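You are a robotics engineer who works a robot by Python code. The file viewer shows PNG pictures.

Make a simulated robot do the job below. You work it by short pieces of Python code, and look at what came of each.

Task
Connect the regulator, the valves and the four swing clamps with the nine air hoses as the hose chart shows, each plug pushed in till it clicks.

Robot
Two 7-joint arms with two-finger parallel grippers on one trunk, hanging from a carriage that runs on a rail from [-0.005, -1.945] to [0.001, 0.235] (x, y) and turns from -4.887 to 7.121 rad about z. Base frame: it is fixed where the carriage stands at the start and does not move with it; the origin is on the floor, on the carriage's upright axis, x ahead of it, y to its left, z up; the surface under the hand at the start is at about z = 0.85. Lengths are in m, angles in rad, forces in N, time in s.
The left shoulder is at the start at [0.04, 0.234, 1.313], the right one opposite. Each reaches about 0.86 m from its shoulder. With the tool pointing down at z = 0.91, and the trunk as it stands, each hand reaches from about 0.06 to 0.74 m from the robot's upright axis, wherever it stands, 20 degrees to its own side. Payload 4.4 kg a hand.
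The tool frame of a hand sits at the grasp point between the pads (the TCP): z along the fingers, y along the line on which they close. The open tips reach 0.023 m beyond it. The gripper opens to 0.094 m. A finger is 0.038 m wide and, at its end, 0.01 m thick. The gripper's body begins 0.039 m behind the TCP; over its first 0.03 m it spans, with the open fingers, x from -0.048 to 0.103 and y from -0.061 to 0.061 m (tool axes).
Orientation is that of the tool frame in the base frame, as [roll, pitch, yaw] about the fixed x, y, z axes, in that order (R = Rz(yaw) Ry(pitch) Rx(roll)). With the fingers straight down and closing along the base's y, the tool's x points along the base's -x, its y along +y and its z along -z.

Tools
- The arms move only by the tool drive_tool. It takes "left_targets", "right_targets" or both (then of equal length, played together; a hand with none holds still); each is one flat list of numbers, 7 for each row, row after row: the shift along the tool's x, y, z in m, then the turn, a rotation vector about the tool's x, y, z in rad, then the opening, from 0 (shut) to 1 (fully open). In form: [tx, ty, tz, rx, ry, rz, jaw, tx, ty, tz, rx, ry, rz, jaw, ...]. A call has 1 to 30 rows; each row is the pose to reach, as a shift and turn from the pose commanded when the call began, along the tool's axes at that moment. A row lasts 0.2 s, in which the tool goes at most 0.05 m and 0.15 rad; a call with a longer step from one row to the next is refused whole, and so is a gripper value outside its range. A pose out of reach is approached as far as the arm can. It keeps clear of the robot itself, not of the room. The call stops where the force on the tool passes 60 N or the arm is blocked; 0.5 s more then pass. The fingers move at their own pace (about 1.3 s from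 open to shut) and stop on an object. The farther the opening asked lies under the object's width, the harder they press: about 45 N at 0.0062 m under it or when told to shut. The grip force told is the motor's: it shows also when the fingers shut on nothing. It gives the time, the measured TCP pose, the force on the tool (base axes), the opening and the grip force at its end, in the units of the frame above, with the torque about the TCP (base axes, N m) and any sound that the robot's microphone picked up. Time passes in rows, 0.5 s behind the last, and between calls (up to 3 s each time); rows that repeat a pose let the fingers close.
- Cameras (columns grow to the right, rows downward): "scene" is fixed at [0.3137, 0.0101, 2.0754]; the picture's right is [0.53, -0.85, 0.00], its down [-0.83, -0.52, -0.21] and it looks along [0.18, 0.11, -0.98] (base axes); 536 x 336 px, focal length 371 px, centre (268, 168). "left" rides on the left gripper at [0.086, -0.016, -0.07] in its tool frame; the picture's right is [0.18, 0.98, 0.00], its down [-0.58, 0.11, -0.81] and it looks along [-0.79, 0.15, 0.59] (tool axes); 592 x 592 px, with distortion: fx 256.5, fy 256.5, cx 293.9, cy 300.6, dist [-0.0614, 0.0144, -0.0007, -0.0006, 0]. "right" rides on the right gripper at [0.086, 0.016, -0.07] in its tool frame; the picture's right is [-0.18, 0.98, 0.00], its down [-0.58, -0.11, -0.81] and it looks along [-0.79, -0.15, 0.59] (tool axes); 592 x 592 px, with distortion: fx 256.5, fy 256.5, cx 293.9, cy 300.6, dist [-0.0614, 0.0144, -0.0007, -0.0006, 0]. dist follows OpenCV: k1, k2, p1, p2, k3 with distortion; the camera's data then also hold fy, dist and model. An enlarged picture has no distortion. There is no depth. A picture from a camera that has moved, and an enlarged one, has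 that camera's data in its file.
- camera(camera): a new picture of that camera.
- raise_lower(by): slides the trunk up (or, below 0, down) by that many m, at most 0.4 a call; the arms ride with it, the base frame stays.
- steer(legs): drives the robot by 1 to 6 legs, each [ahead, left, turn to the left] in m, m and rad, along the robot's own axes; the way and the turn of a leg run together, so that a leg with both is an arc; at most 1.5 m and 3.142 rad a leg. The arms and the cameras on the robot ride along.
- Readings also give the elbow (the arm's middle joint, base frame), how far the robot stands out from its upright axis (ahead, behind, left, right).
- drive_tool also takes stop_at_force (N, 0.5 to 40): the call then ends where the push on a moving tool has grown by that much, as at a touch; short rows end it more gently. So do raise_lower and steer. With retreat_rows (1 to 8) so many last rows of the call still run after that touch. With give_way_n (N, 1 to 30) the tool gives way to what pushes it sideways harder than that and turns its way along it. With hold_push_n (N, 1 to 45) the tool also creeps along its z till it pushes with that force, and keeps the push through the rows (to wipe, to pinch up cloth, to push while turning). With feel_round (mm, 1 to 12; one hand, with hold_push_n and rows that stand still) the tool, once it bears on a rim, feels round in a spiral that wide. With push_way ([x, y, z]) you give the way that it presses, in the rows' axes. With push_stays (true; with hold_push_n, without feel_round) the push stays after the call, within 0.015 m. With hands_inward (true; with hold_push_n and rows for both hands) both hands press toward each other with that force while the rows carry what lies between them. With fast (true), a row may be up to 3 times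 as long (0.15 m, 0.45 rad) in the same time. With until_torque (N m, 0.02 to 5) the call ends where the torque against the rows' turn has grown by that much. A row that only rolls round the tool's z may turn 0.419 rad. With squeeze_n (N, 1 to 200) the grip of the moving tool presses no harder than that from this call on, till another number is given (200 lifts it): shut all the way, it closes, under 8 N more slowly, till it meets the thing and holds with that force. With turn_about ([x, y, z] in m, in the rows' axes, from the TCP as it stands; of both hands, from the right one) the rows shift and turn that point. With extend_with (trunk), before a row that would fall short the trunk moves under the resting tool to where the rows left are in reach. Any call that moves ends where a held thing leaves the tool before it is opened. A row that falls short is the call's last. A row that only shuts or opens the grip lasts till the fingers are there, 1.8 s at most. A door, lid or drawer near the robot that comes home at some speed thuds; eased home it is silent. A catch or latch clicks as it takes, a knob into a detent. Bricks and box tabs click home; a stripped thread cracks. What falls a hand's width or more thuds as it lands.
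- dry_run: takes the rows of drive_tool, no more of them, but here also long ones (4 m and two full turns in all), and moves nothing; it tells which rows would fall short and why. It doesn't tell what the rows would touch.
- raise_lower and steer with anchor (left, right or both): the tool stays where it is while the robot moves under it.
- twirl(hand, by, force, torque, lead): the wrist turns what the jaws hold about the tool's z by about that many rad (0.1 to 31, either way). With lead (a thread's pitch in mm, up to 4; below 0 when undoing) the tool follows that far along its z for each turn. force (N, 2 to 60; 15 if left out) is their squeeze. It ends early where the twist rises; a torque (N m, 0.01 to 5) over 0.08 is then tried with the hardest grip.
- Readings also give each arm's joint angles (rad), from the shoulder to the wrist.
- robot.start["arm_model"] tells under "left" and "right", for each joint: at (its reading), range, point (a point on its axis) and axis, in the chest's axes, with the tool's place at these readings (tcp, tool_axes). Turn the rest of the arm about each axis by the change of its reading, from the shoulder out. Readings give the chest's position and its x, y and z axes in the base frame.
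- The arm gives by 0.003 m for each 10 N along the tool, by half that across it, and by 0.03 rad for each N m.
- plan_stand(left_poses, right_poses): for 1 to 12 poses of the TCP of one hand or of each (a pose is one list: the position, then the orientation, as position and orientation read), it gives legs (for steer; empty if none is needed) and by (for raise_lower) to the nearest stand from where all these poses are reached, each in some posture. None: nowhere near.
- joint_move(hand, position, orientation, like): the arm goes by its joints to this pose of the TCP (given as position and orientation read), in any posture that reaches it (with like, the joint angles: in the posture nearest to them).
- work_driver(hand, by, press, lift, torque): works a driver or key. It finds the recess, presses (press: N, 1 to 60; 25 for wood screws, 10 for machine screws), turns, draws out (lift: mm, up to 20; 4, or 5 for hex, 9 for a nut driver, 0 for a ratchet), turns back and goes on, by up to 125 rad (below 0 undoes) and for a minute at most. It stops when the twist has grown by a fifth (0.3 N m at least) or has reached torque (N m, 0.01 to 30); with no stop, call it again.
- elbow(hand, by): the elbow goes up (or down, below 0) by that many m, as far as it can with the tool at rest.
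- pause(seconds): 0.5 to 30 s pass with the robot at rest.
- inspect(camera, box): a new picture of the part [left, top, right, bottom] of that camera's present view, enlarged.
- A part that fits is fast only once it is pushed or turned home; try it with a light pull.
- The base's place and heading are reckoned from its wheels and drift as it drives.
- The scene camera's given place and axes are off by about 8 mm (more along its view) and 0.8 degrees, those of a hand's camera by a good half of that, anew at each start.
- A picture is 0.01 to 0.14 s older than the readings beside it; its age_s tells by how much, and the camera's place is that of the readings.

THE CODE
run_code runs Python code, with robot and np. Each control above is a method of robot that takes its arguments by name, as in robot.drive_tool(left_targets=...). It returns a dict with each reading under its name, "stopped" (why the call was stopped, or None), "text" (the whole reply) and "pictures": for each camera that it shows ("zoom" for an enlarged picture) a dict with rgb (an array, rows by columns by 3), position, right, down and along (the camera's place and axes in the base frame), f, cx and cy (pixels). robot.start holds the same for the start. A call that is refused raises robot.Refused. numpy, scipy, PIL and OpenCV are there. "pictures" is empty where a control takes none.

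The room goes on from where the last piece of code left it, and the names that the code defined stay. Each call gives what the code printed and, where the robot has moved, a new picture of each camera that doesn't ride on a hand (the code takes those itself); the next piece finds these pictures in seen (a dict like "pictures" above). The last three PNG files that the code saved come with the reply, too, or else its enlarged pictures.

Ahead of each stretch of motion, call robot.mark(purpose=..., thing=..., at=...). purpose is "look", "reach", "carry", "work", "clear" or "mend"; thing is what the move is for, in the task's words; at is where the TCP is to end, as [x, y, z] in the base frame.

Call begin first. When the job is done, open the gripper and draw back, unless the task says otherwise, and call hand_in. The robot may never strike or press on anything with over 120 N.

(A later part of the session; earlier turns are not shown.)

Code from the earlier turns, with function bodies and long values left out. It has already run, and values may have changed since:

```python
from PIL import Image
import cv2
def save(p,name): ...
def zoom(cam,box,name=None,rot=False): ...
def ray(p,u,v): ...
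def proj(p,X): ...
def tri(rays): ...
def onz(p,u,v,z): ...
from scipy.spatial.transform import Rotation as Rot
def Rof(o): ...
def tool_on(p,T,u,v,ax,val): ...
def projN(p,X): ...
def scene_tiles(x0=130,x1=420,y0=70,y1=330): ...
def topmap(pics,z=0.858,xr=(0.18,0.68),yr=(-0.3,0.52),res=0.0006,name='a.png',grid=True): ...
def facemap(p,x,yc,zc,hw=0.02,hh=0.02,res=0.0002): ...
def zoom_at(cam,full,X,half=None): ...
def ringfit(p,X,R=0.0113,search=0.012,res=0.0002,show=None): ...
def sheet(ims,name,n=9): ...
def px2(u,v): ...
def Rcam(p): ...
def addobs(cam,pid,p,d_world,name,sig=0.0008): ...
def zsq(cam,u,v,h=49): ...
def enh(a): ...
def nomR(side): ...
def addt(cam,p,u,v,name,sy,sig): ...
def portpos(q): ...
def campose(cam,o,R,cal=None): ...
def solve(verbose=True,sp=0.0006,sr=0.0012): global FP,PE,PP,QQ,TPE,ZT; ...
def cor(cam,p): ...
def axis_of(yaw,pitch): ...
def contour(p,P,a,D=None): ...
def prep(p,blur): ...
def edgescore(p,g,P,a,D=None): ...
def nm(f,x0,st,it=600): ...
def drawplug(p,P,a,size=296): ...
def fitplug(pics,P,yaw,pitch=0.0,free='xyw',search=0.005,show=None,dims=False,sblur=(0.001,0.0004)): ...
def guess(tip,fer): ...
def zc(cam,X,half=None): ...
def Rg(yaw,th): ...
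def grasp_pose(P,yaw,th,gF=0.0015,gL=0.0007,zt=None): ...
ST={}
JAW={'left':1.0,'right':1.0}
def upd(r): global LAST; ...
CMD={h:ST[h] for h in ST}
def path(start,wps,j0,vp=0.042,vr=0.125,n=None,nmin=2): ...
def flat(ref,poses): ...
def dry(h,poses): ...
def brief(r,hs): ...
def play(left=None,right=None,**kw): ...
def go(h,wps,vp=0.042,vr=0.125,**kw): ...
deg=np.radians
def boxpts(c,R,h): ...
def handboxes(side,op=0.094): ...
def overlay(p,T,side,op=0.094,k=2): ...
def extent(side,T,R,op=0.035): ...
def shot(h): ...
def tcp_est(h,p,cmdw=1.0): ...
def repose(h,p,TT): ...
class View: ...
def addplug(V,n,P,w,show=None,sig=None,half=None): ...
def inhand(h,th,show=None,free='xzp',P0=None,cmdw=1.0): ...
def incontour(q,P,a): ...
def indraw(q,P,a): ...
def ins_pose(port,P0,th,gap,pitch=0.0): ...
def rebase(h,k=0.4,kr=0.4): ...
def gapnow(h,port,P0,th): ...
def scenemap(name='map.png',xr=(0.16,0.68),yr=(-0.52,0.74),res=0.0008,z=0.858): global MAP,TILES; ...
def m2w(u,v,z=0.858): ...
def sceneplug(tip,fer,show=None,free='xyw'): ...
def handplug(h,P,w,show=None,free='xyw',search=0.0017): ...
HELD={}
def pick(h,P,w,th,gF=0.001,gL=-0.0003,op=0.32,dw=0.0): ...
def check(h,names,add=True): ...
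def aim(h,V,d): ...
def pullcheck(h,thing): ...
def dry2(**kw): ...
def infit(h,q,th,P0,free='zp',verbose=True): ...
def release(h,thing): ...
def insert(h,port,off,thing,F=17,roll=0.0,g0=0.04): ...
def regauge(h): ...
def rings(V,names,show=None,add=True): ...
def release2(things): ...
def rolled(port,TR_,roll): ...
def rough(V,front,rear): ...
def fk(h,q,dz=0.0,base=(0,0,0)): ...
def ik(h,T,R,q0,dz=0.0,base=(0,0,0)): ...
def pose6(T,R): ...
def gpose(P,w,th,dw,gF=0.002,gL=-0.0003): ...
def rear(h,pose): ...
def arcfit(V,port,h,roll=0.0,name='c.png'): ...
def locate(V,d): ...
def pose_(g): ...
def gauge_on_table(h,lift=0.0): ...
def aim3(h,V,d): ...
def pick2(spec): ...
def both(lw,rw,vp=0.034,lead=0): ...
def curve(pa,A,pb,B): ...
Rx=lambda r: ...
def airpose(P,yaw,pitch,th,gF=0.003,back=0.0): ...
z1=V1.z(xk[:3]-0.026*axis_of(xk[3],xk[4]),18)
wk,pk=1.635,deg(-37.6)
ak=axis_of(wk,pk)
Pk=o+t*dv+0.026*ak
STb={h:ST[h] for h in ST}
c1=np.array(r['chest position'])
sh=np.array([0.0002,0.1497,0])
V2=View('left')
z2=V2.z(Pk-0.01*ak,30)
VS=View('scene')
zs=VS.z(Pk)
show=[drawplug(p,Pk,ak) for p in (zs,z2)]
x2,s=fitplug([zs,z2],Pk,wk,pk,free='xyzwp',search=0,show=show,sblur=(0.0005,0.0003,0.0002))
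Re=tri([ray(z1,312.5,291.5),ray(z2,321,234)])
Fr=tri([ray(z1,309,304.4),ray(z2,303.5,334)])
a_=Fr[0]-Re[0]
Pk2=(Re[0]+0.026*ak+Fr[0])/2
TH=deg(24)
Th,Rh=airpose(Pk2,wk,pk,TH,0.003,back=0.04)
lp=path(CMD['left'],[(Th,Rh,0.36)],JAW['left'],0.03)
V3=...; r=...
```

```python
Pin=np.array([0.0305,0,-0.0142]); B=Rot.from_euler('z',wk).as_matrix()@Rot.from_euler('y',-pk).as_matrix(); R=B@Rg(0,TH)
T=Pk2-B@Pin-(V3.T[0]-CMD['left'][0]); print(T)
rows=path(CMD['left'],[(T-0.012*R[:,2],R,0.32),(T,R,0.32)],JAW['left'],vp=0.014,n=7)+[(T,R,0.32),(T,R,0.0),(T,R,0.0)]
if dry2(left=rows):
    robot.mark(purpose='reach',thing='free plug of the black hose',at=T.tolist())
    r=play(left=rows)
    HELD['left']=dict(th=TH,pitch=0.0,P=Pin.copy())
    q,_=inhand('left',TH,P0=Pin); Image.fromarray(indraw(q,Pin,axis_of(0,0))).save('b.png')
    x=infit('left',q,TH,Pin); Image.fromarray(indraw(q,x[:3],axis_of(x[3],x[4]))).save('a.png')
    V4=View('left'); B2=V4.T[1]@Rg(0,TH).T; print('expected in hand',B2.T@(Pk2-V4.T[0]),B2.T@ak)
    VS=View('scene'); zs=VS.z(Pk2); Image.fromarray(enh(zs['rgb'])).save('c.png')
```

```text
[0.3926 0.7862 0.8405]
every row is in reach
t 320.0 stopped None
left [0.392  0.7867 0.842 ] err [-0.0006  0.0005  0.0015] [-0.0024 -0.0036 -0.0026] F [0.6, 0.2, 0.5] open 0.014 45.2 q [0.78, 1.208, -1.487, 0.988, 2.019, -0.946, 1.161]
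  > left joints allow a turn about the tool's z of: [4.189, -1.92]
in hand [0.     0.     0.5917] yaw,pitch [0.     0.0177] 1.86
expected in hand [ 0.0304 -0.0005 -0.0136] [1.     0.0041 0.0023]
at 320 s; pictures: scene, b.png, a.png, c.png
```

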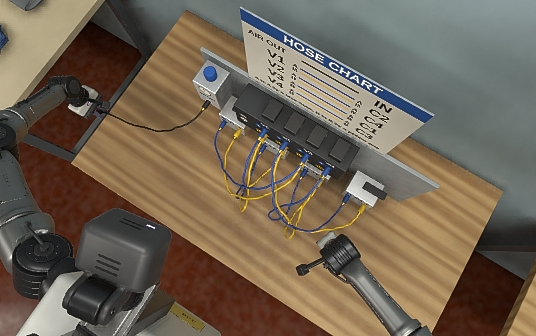

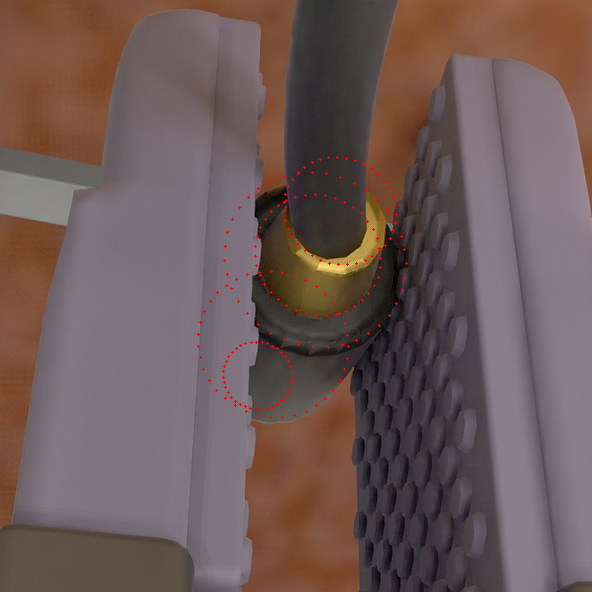

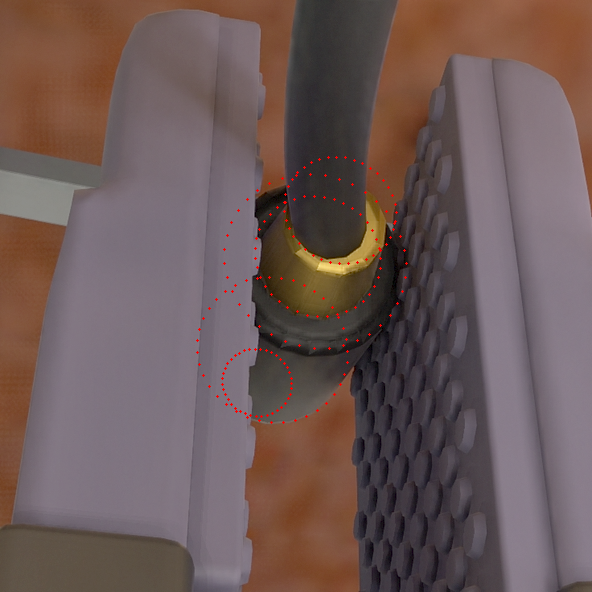

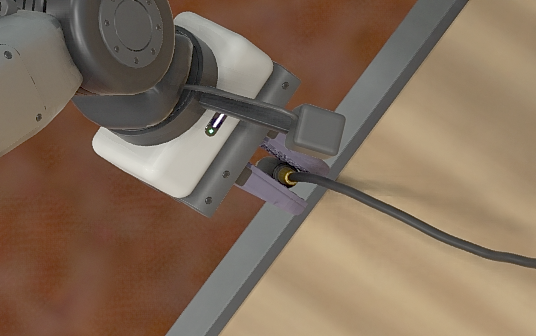

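```python
HELD['left']['P']=np.array([0.0304,0,-0.0136]); HELD['left']['pitch']=0.008
Tl,Rl=ins_pose('IN',HELD['left']['P'],TH,0.04,HELD['left']['pitch']); print(Tl)
L0=CMD['left']
lw=[(L0[0]+[0.002,-0.008,0.045],Rg(1.55,deg(-8)),0),(np.array([0.41,0.70,0.99]),Rg(1.1,deg(6)),0),(np.array([0.44,0.56,1.09]),Rg(0.5,deg(17)),0),(np.array([0.458,0.40,1.122]),Rg(0.08,deg(22)),0),(Tl+[-0.035,0.010,0.025],Rl,0),(Tl,Rl,0)]
lp=path(CMD['left'],lw,0,0.036); print(len(lp),[round(float(np.linalg.norm(rear('left',a)-(PP['OUT']-[0.037,0,0]))),3) for a in [L0]+lp])
if dry2(left=lp):
    robot.mark(purpose='carry',thing='black hose plug to IN',at=Tl.tolist())
    r=play(left=lp); rebase('left',0.25,0.25)
    V,d=check('left',[])
    da=arcfit(V,'IN','left')
```

```text
[0.5167 0.2742 1.0586]
22 [0.442, 0.435, 0.421, 0.402, 0.38, 0.356, 0.331, 0.307, 0.283, 0.258, 0.234, 0.211, 0.188, 0.167, 0.151, 0.14, 0.134, 0.133, 0.138, 0.147, 0.148, 0.141, 0.138]
every row is in reach
t 324.8 stopped None
left [0.5146 0.2739 1.0601] err [-0.0021 -0.0003  0.0015] [ 0.0005 -0.0011 -0.0004] F [-0.2, -0.2, 0.2] open 0.0141 45.0 q [1.276, 0.639, -1.524, 1.977, 0.901, -1.454, 1.361]
  > left joints allow a turn about the tool's z of: [4.887, -2.793]
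pose-cmd [-0.804  -0.0264  0.1073] [ 0.0006 -0.0005  0.0001]
arc IN [ 0.     -0.0377 -0.584 ] 5.95
at 325 s; pictures: scene, a.png, b.png, c.png
```

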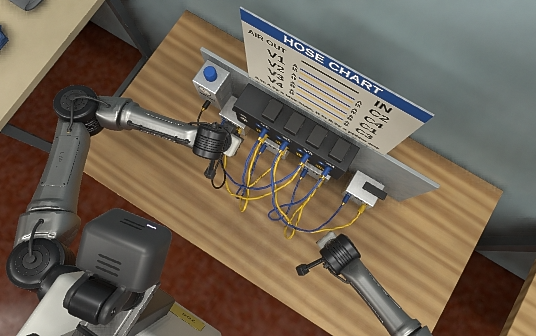

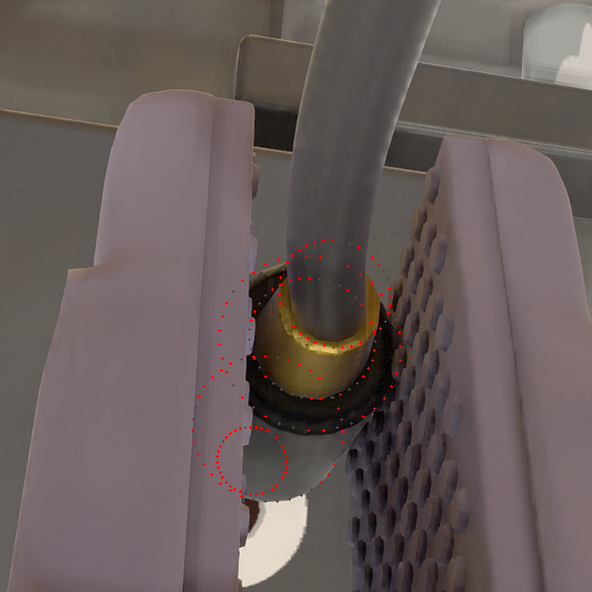

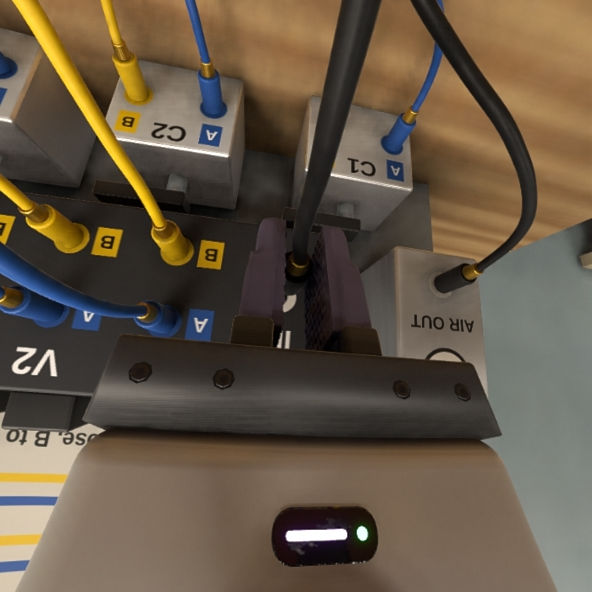

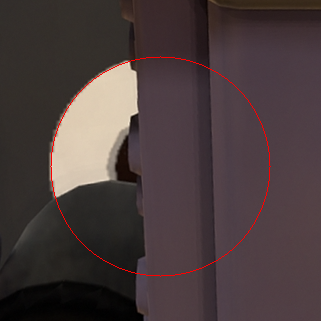

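```python
off=da+[0,0.0001,0.0001]-(V.T[0]-CMD['left'][0])*[0,1,1]; print(off)
ok=insert('left','IN',off,'black hose plug into IN',F=19); print(ok)
V=View('left'); b=View('right'); Image.fromarray(np.hstack([V.full['rgb'],b.full['rgb']])).save('b.png'); scenemap(xr=(0.2,0.68),yr=(-0.3,0.7),res=0.00065)
```

```text
[ 0.      0.0001 -0.0006]
t 327.5 stopped None
left [0.5565 0.2733 1.0593] err [-0.0064 -0.0009  0.0013] [ 0.0006  0.0049 -0.0024] F [-14.2, 0.3, 3.0] open 0.0141 45.0 q [1.288, 0.597, -1.517, 1.82, 0.93, -1.395, 1.262]
  > left joints allow a turn about the tool's z of: [4.712, -2.967]
  > heard: snap
gap mm 0.2 torque [0.02, 0.02, 0.02]
t 328.3 stopped None
left [0.5564 0.2733 1.059 ] err [ 0.0027 -0.0009  0.0014] [ 0.0005 -0.0031 -0.0014] F [5.1, -1.8, -1.6] open 0.0141 45.1 q [1.283, 0.602, -1.517, 1.834, 0.918, -1.396, 1.271]
  > left joints allow a turn about the tool's z of: [4.712, -2.967]
pull [5.1, -1.8, -1.6] moved mm -0.1
True
at 328 s; pictures: scene, b.png, map.png
```

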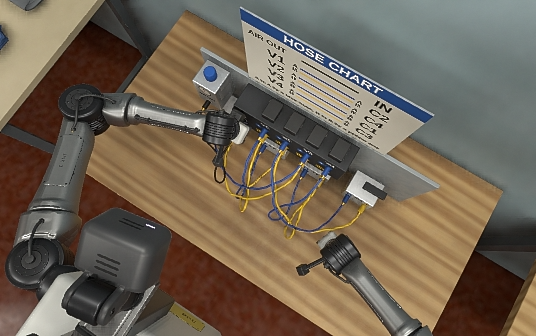

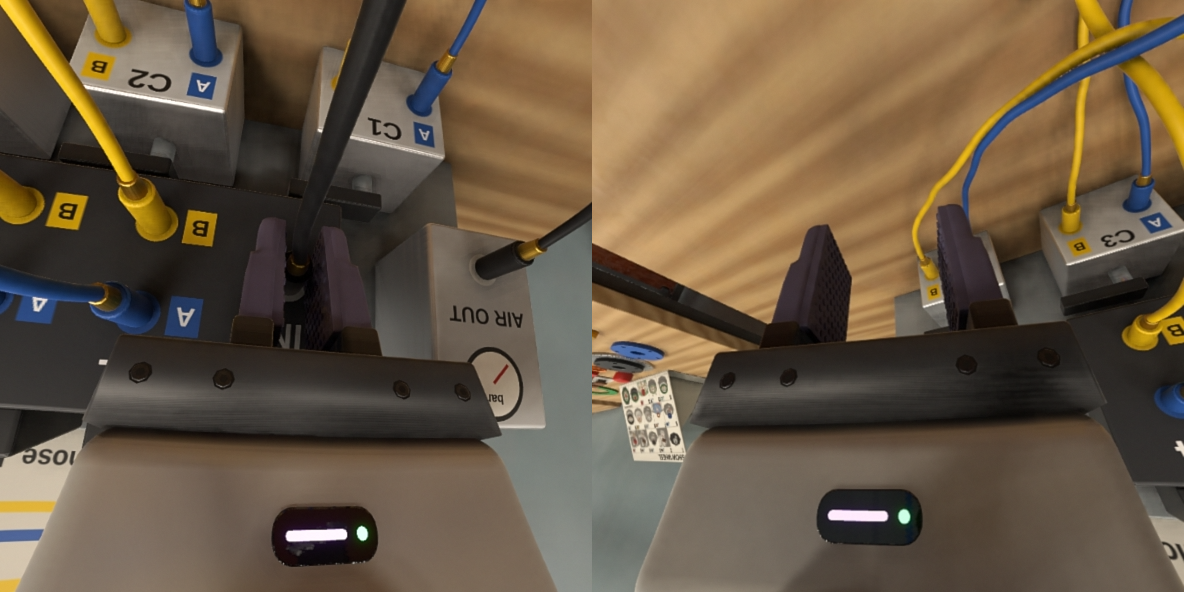

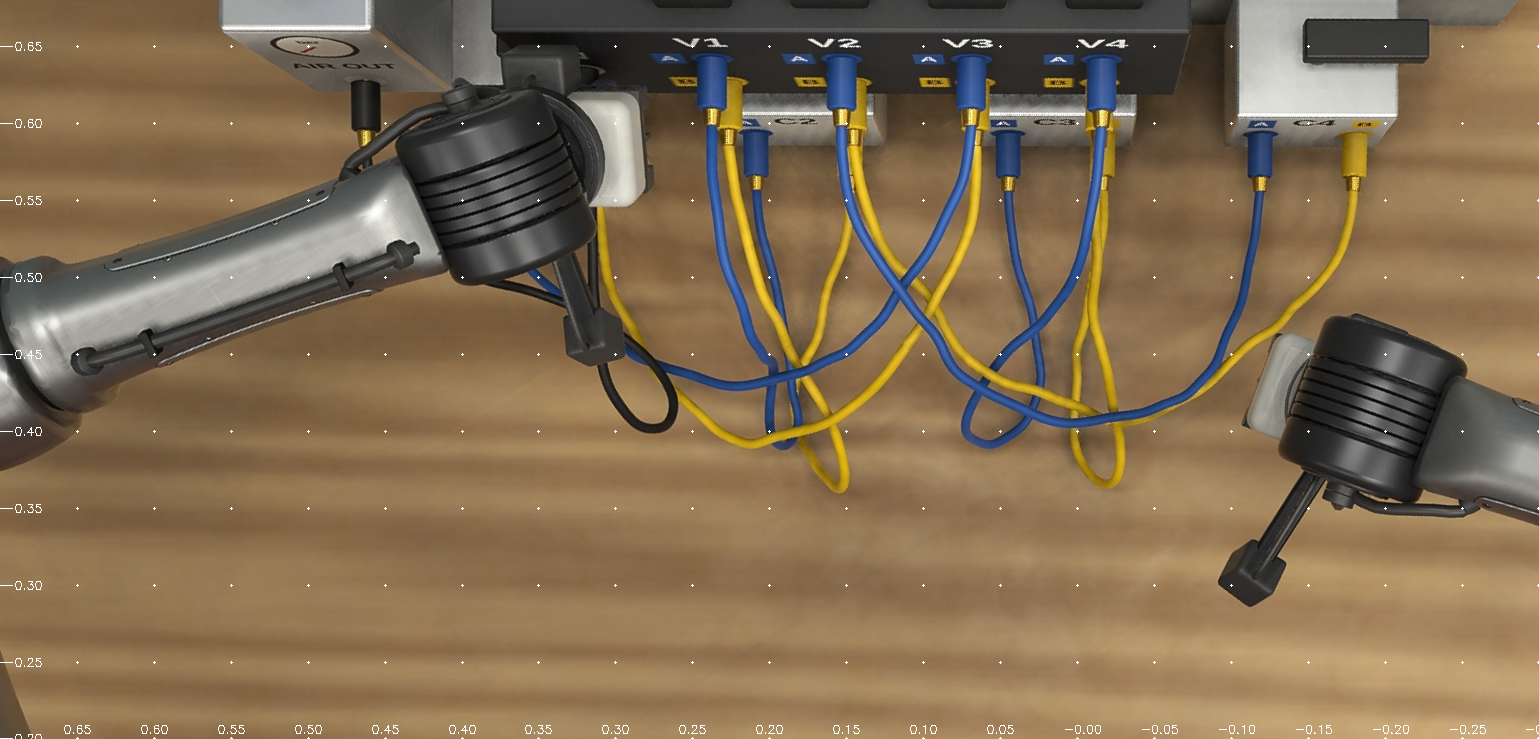

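```python
V=View('left'); VS=View('scene'); show=[]
for n in ['OUT','C1A','C2A','V1B','V1A']:
    z=V.z(PP[n]-[0.01,0,0],45); show.append(np.array(Image.fromarray(enh(z['rgb'])).resize((400,400))))
sheet(show,'a.png',5)
show=[]
for n in PP:
    if n in('IN','C1A','C1B'): continue
    z=VS.z(PP[n]); x,s=fitplug([z],PP[n]-[0.001,0,0],QQ[3],0.0,free='xy',search=0,show=show,sblur=(0.0006,0.0004)); print(n,np.round((PP[n]-x[:3])*1000,1),round(s,2))
sheet(show,'b.png',5)
```

```text
V1A [1.6 0.  0. ] 2.95
V1B [-0.7 -0.   0. ] 2.39
V2A [ 0. -0.  0.] 2.8
V2B [-0.5  0.7  0. ] 2.56
C2A [-0.9  0.2  0. ] 2.77
C2B [-3.7 -0.3  0. ] 3.0
V3A [ 2.6 -0.2  0. ] 2.92
V3B [ 0.2 -0.1  0. ] 2.65
C3A [-0.8  0.2  0. ] 2.69
C3B [1.5 0.  0. ] 2.91
V4A [-0.8  0.2  0. ] 2.6
V4B [0.3 1.  0. ] 2.42
C4A [ 1.5 -0.1  0. ] 2.72
C4B [ 1.1 -0.5  0. ] 2.65
OUT [1.7 0.3 0. ] 2.95
at 328 s; pictures: a.png, b.png
```

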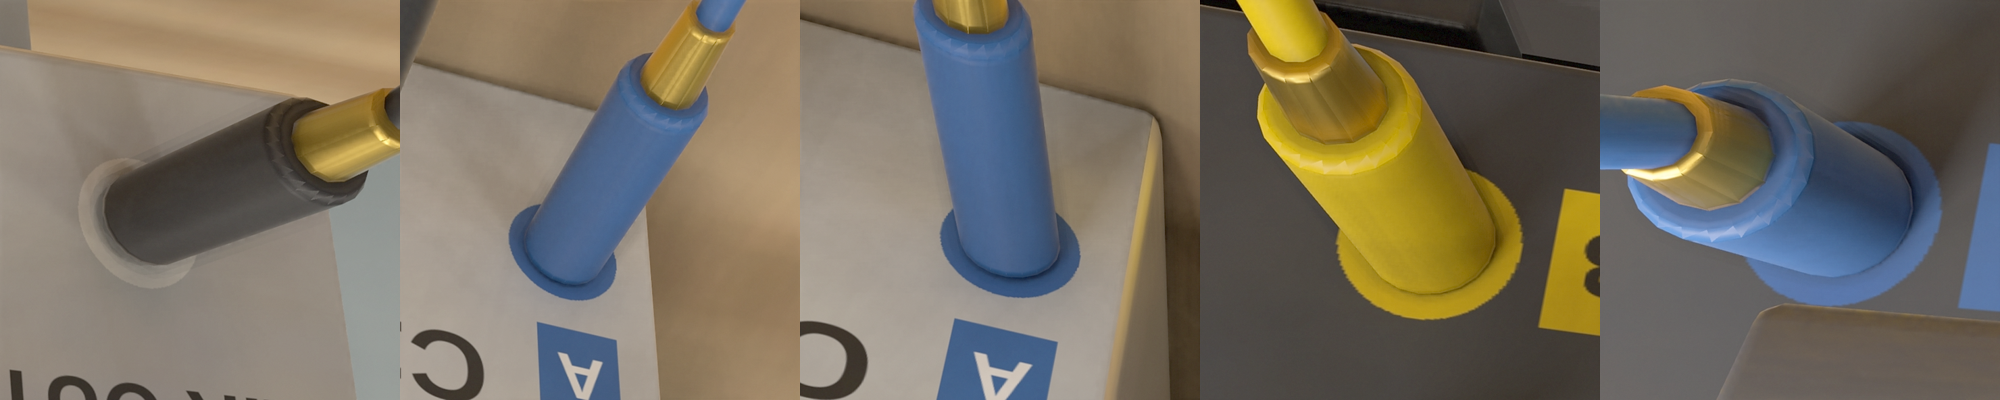

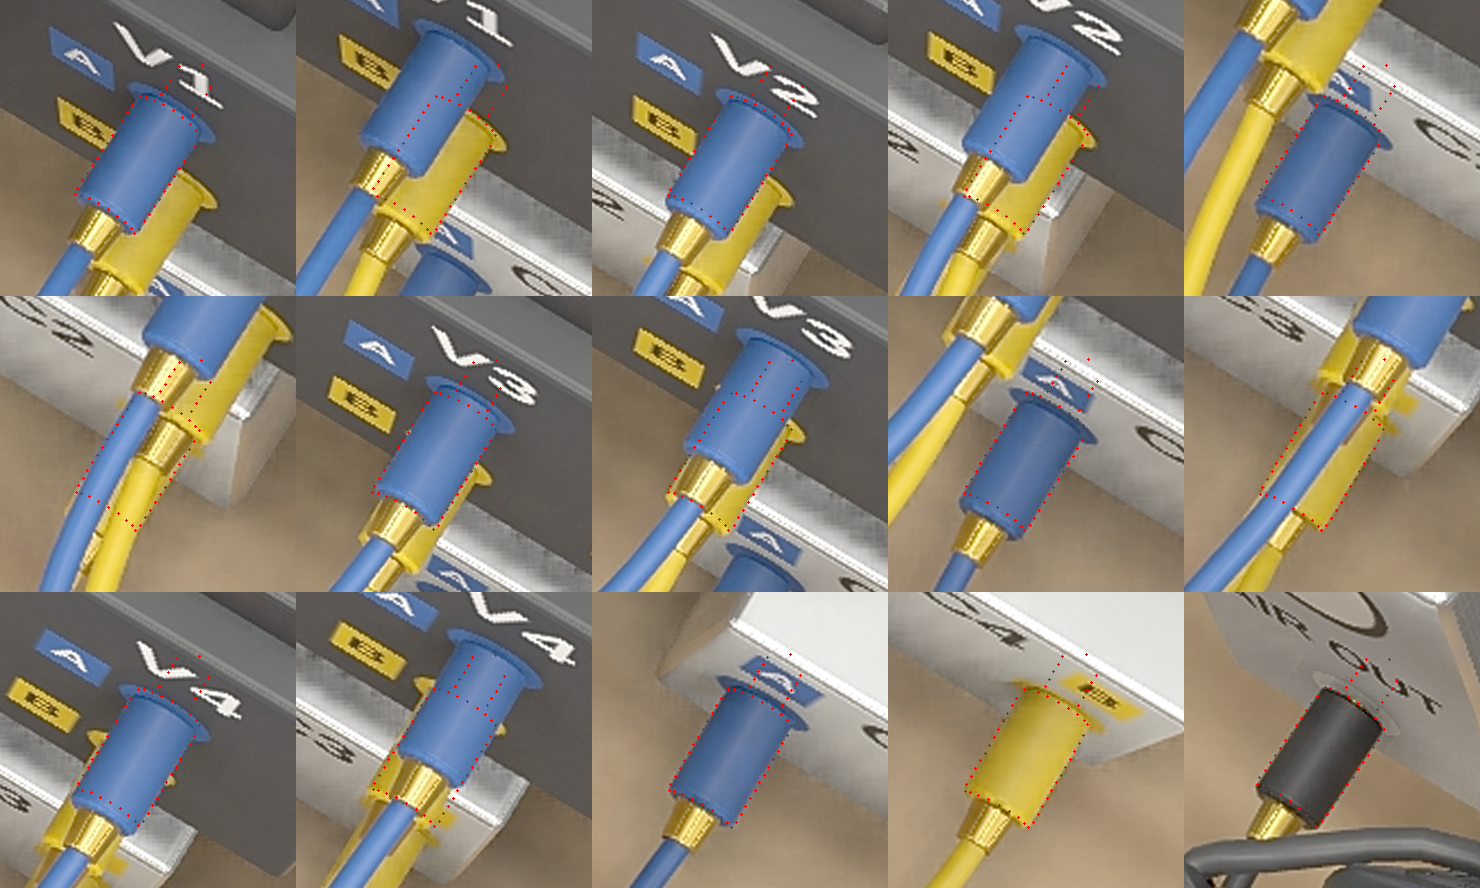

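```python
def strip(z,n,res=0.0001,dz=0.004):
    xs=np.arange(0.006,-0.046,-res); ys=np.arange(0.013,-0.013,-res); Xg,Yg=np.meshgrid(xs,ys,indexing='ij')
    pts=np.stack([PP[n][0]+Xg,PP[n][1]+Yg,np.full_like(Xg,PP[n][2]+dz)],-1).reshape(-1,3); uv=projN(z,pts).reshape(*Xg.shape,2).astype(np.float32)
    im=cv2.remap(enh(z['rgb']),uv[...,0],uv[...,1],cv2.INTER_CUBIC); return im
def avgz(n,k=1):
    VS=View('scene'); return VS.z(PP[n])
ims=[]
for n in ['OUT','V1A','V2A','V3A','V4A','C2A','C3A','C4A','C4B']:
    im=strip(avgz(n),n).copy()
    for y in (60,320,420): im[y,::4]=(255,0,0)
    cv2.putText(im,n,(5,510),0,0.8,(255,255,255),2); ims.append(im[:,30:230])
Image.fromarray(np.hstack(ims)).save('a.png')
```

```text
at 328 s; pictures: a.png
```

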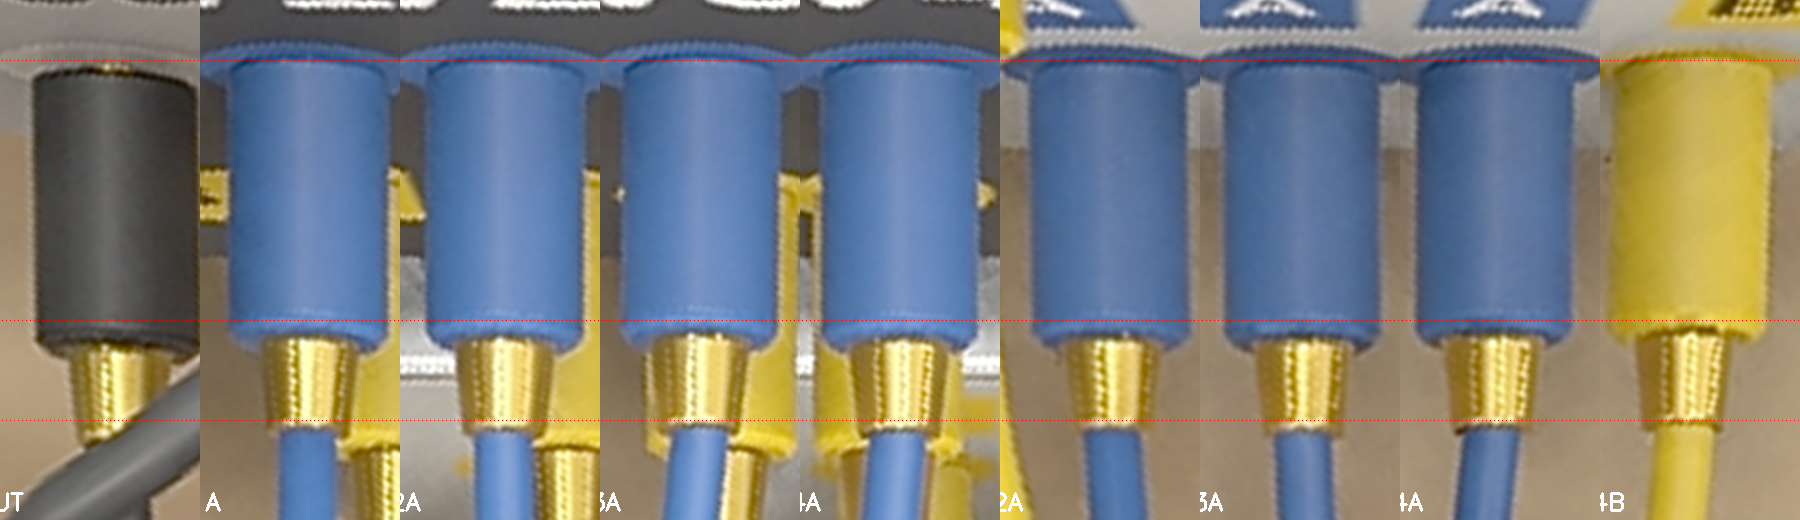

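```python
T0,R0=CMD['left']
lw=[(T0+[-0.018,0,0.042],R0,0.36),(np.array([0.475,0.35,1.145]),Rg(0.15,deg(16)),0.55),(np.array([0.38,0.60,1.11]),Rg(0.5,deg(4)),1.0)]
rw=[(np.array([0.35,-0.27,1.05]),CMD['right'][1],1.0)]
lp=path(CMD['left'],lw,0.33,0.036); rp=path(CMD['right'],rw,JAW['right'],n=len(lp))
if dry2(left=lp,right=rp):
    w=release2({'left':'black hose plug in IN'})
    robot.mark(purpose='clear',thing='hoses and valves',at=lw[-1][0].tolist())
    r=play(left=path(CMD['left'],lw,0.33,n=len(rp)),right=rp)
    scenemap(xr=(0.25,0.80),yr=(-0.32,0.62),res=0.0006)
    ims=[]
    for n in ['OUT','IN','V1A','V2A','V3A','V4A','C1A','C1B','C4A','C4B']:
        im=strip(avgz(n),n).copy()
        for y in (60,320,420): im[y,::4]=(255,0,0)
        cv2.putText(im,n,(35,510),0,0.8,(255,255,255),2); ims.append(im[:,30:230])
    Image.fromarray(np.hstack(ims)).save('a.png')
    ch=robot.inspect(camera='scene',box=[225,0,445,160])['pictures']['zoom']; Image.fromarray(ch['rgb']).resize((ch['rgb'].shape[1]*2,ch['rgb'].shape[0]*2),Image.LANCZOS).save('b.png')
```

```text
every row is in reach
t 329.0 stopped None
left [0.556  0.2746 1.059 ] err [0.0003 0.0004 0.0014] [ 0.0005 -0.0031 -0.0004] F [-0.2, -0.1, -0.3] open 0.0313 0.1 q [1.281, 0.604, -1.515, 1.834, 0.918, -1.395, 1.271]
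  > left joints allow a turn about the tool's z of: [4.712, -2.967]
t 332.5 stopped None
left [0.379  0.6005 1.1113] err [-0.001   0.0005  0.0013] [-0.0036  0.0012  0.0014] F [-0.5, -0.9, 0.3] open 0.0928 0.0 q [1.197, 1.518, -1.332, 2.136, 1.422, -1.438, 1.126]
right [ 0.3506 -0.2698  1.0502] err [0.0006 0.0002 0.0002] [0.0022 0.0005 0.0077] F [-0.2, 0.1, -0.3] open 0.0938 0.2 q [1.744, 1.51, -2.112, 2.236, -1.873, 1.236, -2.018]
  > left joints allow a turn about the tool's z of: [4.014, -1.745]
  > right joints allow a turn about the tool's z of: [4.887, -0.873]
at 332 s; pictures: scene, map.png, a.png, b.png
```

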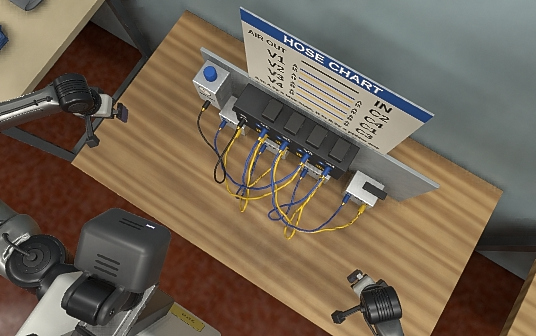

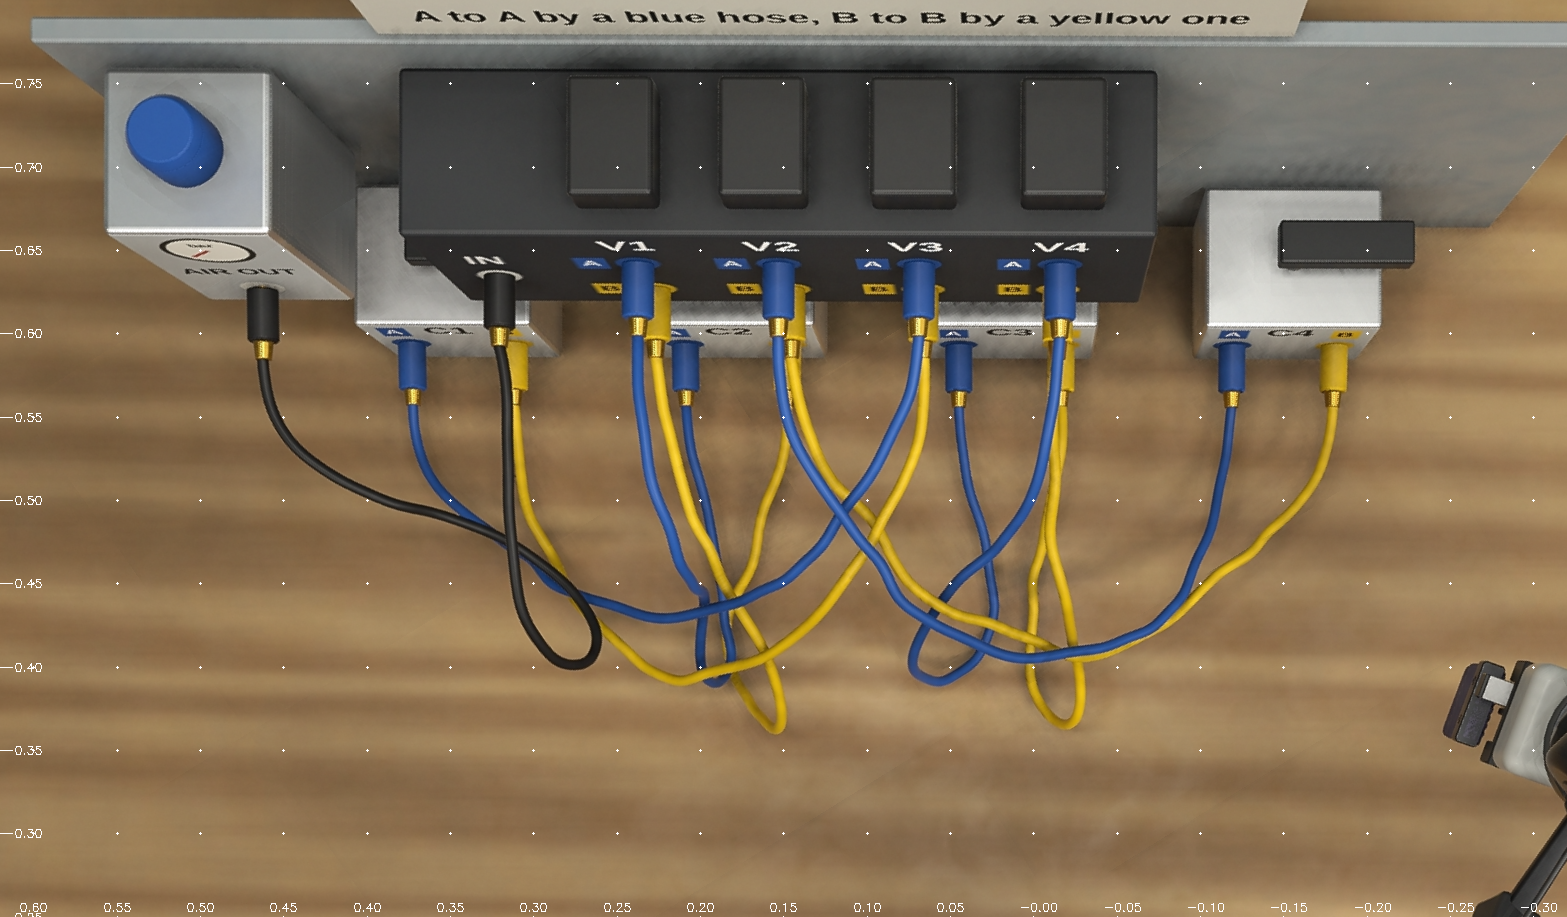

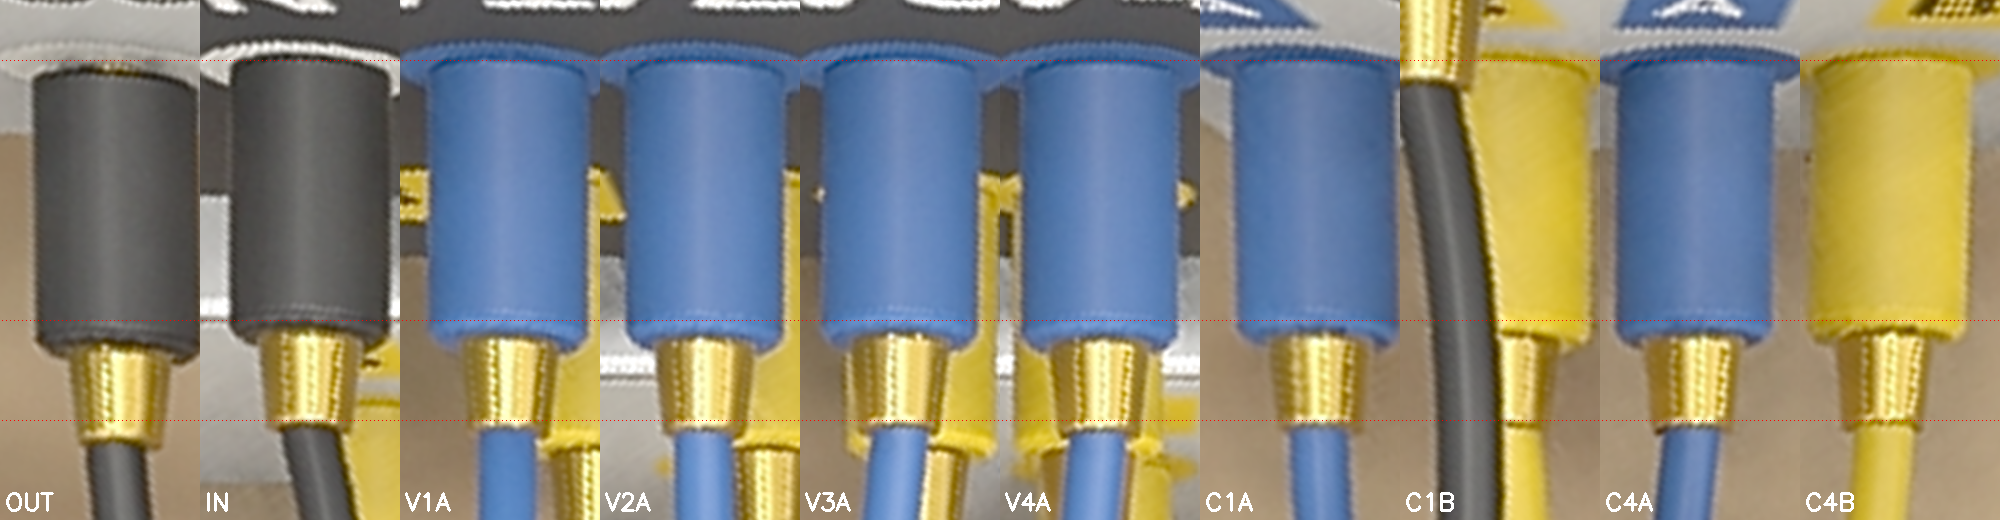

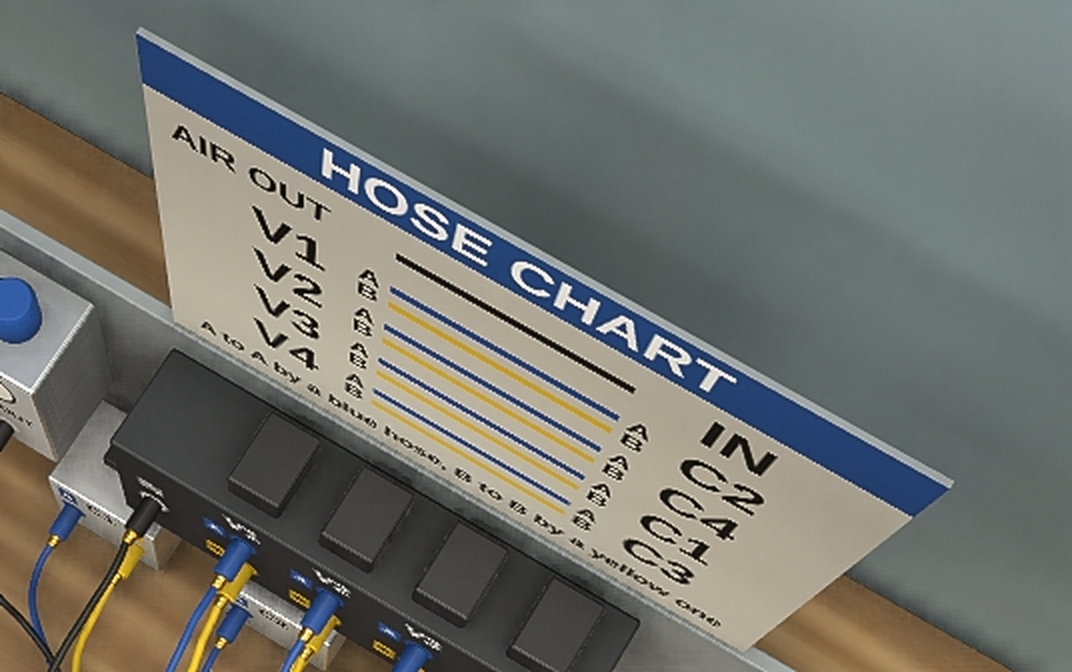

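```python
rebase('left',0.25,0.25)
HELD['left']=dict(th=TH,pitch=0.0,P=np.array([0.033,0,-0.0136]))
Tg,Rg_=ins_pose('OUT',HELD['left']['P'],TH,0.0016); Th=Tg+[-0.012,0,0.04]; print(Tg)
lw=[(np.array([0.48,0.455,1.115]),Rg(0.12,deg(19)),0.5),(Th,Rg_,0.34)]
lp=path(CMD['left'],lw,1.0,0.034)
if dry2(left=lp):
    robot.mark(purpose='reach',thing='black hose plug in AIR OUT',at=Tg.tolist())
    r=play(left=lp); rebase('left',0.25,0.25)
    V=View('left'); print('pose-cmd',(V.T[0]-CMD['left'][0])*1000); Po=PP['OUT']-0.0016*axis_of(QQ[3],0); z=V.z(Po-[0.012,0,0],50)
    Image.fromarray(indraw(z,Po,axis_of(QQ[3],0))).save('a.png'); Image.fromarray(V.full['rgb']).save('b.png'); zo1=z
```

```text
[0.5528 0.4039 1.0332]
every row is in reach
t 335.5 stopped None
left [0.5416 0.4031 1.0744] err [ 0.0008 -0.0008  0.0012] [0.0005 0.0019 0.0016] F [-1.0, -0.2, 0.1] open 0.036 0.0 q [1.258, 0.923, -1.445, 1.951, 0.984, -1.314, 1.075]
  > left joints allow a turn about the tool's z of: [4.363, -3.316]
pose-cmd [ 0.2448 -0.2543  0.2357]
at 336 s; pictures: scene, a.png, b.png
```

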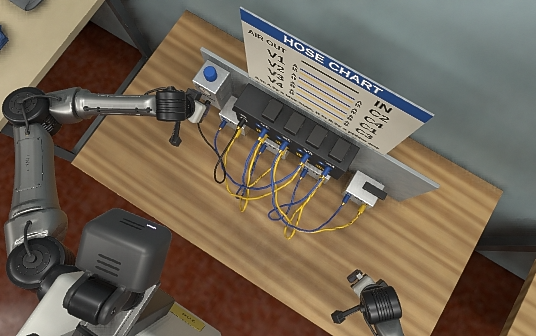

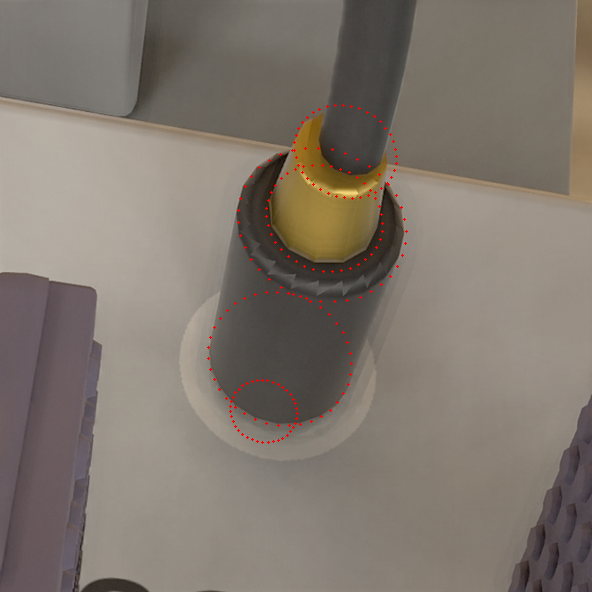

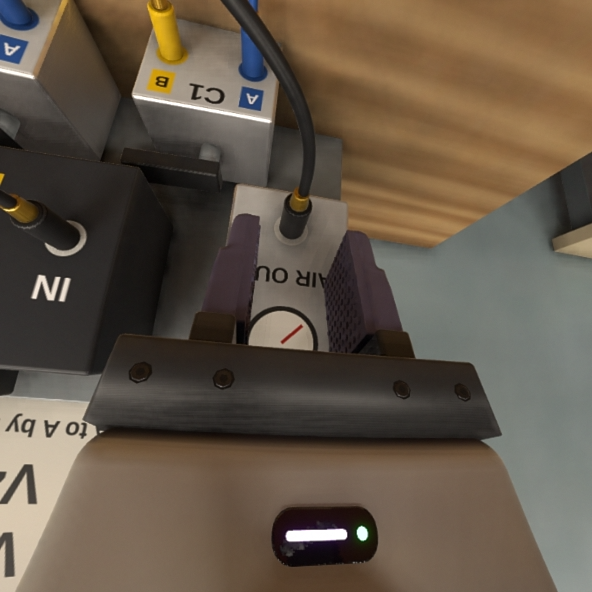

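```python
T=Tg+[0,0.0001,-0.0004]; R=Rg_; a=axis_of(QQ[3],0)
rows=path(CMD['left'],[(T+[-0.002,0,0.012],R,0.32),(T,R,0.32)],JAW['left'],vp=0.014,n=6)+[(T,R,0.32),(T,R,0.0),(T,R,0.0)]
r=play(left=rows); x0=ST['left'][0]@a; f0=r['left_wrist_force']
def ringshot():
    V=View('left'); z=V.z(PP['OUT'],30); return V,z
Va,za=ringshot()
robot.mark(purpose='work',thing='press the black hose plug home in AIR OUT',at=(T+0.0015*a).tolist())
r=play(left=[(T+s*a,R,0) for s in (0.002,0.004,0.006,0.0078,0.009)],stop_at_force=20); x1=ST['left'][0]@a; f=r['left_wrist_force']; print('moved mm',(x1-x0)*1000,r['left_ft_torque'])
Vb,zb=ringshot(); Image.fromarray(np.hstack([za['rgb'],zb['rgb']])).save('a.png'); print(r['stopped'])
```

```text
t 337.8 stopped None
left [0.5521 0.4039 1.0327] err [-0.0007 -0.0001 -0.0001] [ 0.0033 -0.0021 -0.0012] F [0.1, -0.3, 0.3] open 0.0144 45.2 q [1.194, 0.89, -1.464, 1.873, 0.92, -1.243, 1.063]
  > left joints allow a turn about the tool's z of: [4.538, -3.316]
t 339.2 stopped None
left [0.5542 0.4032 1.0329] err [-0.0076 -0.0008  0.0001] [ 0.0024  0.0069 -0.0016] F [-18.8, -0.5, 5.7] open 0.0144 44.8 q [1.199, 0.881, -1.461, 1.855, 0.935, -1.246, 1.049]
  > left joints allow a turn about the tool's z of: [4.363, -3.316]
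moved mm 2.102038067568368 [0.0, 0.04, 0.01]
None
at 339 s; pictures: scene, a.png
```

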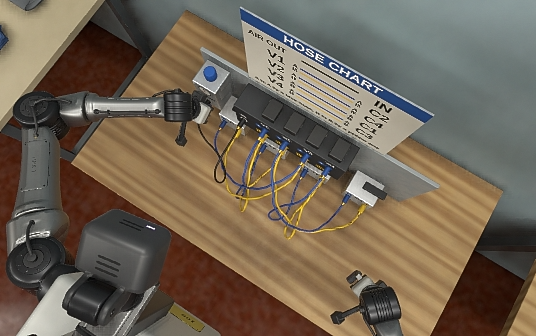

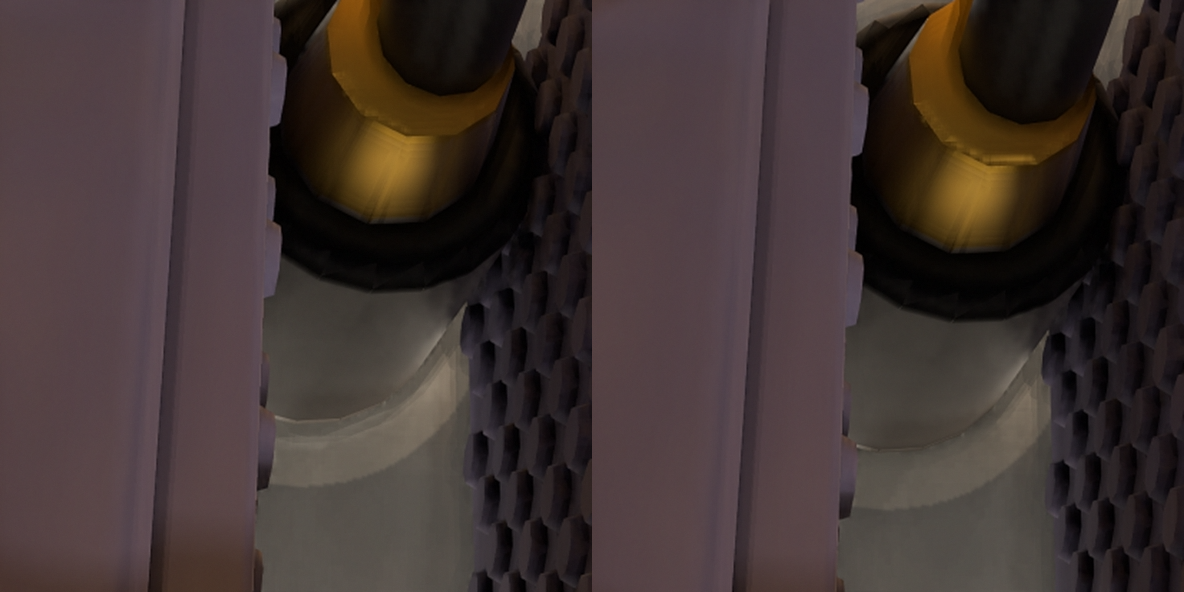

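```python
T,R=CMD['left']; T2=T+a*(0.00044*f[0]-0.0024)+[0,0,-0.0002]
robot.mark(purpose='work',thing='light pull to check: black hose plug in AIR OUT',at=T2.tolist())
r=play(left=[((T+T2)/2,R,0),(T2,R,0)]); dx=(ST['left'][0]@a-x1)*1000; print('pull',r['left_wrist_force'],'moved mm',dx)
if r['left_wrist_force'][0]>1.5 and dx>-1.0:
    T0,R0=CMD['left']
    lw=[(T0+[-0.016,0,0.042],R0,0.36),(np.array([0.475,0.465,1.115]),Rg(0.15,deg(16)),0.6),(np.array([0.38,0.60,1.11]),Rg(0.5,deg(4)),1.0)]
    w=release2({'left':'black hose plug in AIR OUT'})
    robot.mark(purpose='clear',thing='hoses and valves',at=lw[-1][0].tolist())
    r=play(left=path(CMD['left'],lw,0.33,0.034))
    scenemap(xr=(0.25,0.80),yr=(-0.32,0.62),res=0.0006)
    ims=[]
    for n in PP:
        im=strip(avgz(n),n).copy()
        for y in (60,320,420): im[y,::4]=(255,0,0)
        cv2.putText(im,n,(35,510),0,0.8,(255,255,255),2); ims.append(im[:,30:230])
    sheet(ims,'a.png',9)
```

```text
t 339.9 stopped None
left [0.554  0.4032 1.0326] err [ 0.0029 -0.0008 -0.    ] [ 0.0051 -0.0021  0.0016] F [4.6, -0.6, 0.7] open 0.0144 44.7 q [1.211, 0.89, -1.485, 1.873, 0.925, -1.236, 1.07]
  > left joints allow a turn about the tool's z of: [4.538, -3.316]
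pull [4.6, -0.6, 0.7] moved mm -0.19999914481416692
t 340.9 stopped None
left [0.5531 0.4041 1.0322] err [ 0.0002  0.0001 -0.0004] [ 0.0051 -0.0021  0.0016] F [0.6, -0.3, 0.2] open 0.0314 0.0 q [1.211, 0.89, -1.485, 1.873, 0.925, -1.236, 1.07]
  > left joints allow a turn about the tool's z of: [4.538, -3.316]
t 343.6 stopped None
left [0.3793 0.5996 1.1114] err [-0.0007 -0.0004  0.0014] [-0.0031 -0.0019 -0.0007] F [-0.4, 0.5, 0.7] open 0.0917 0.1 q [1.248, 1.525, -1.374, 2.142, 1.429, -1.44, 1.126]
  > left joints allow a turn about the tool's z of: [4.014, -1.745]
at 344 s; pictures: scene, map.png, a.png
```

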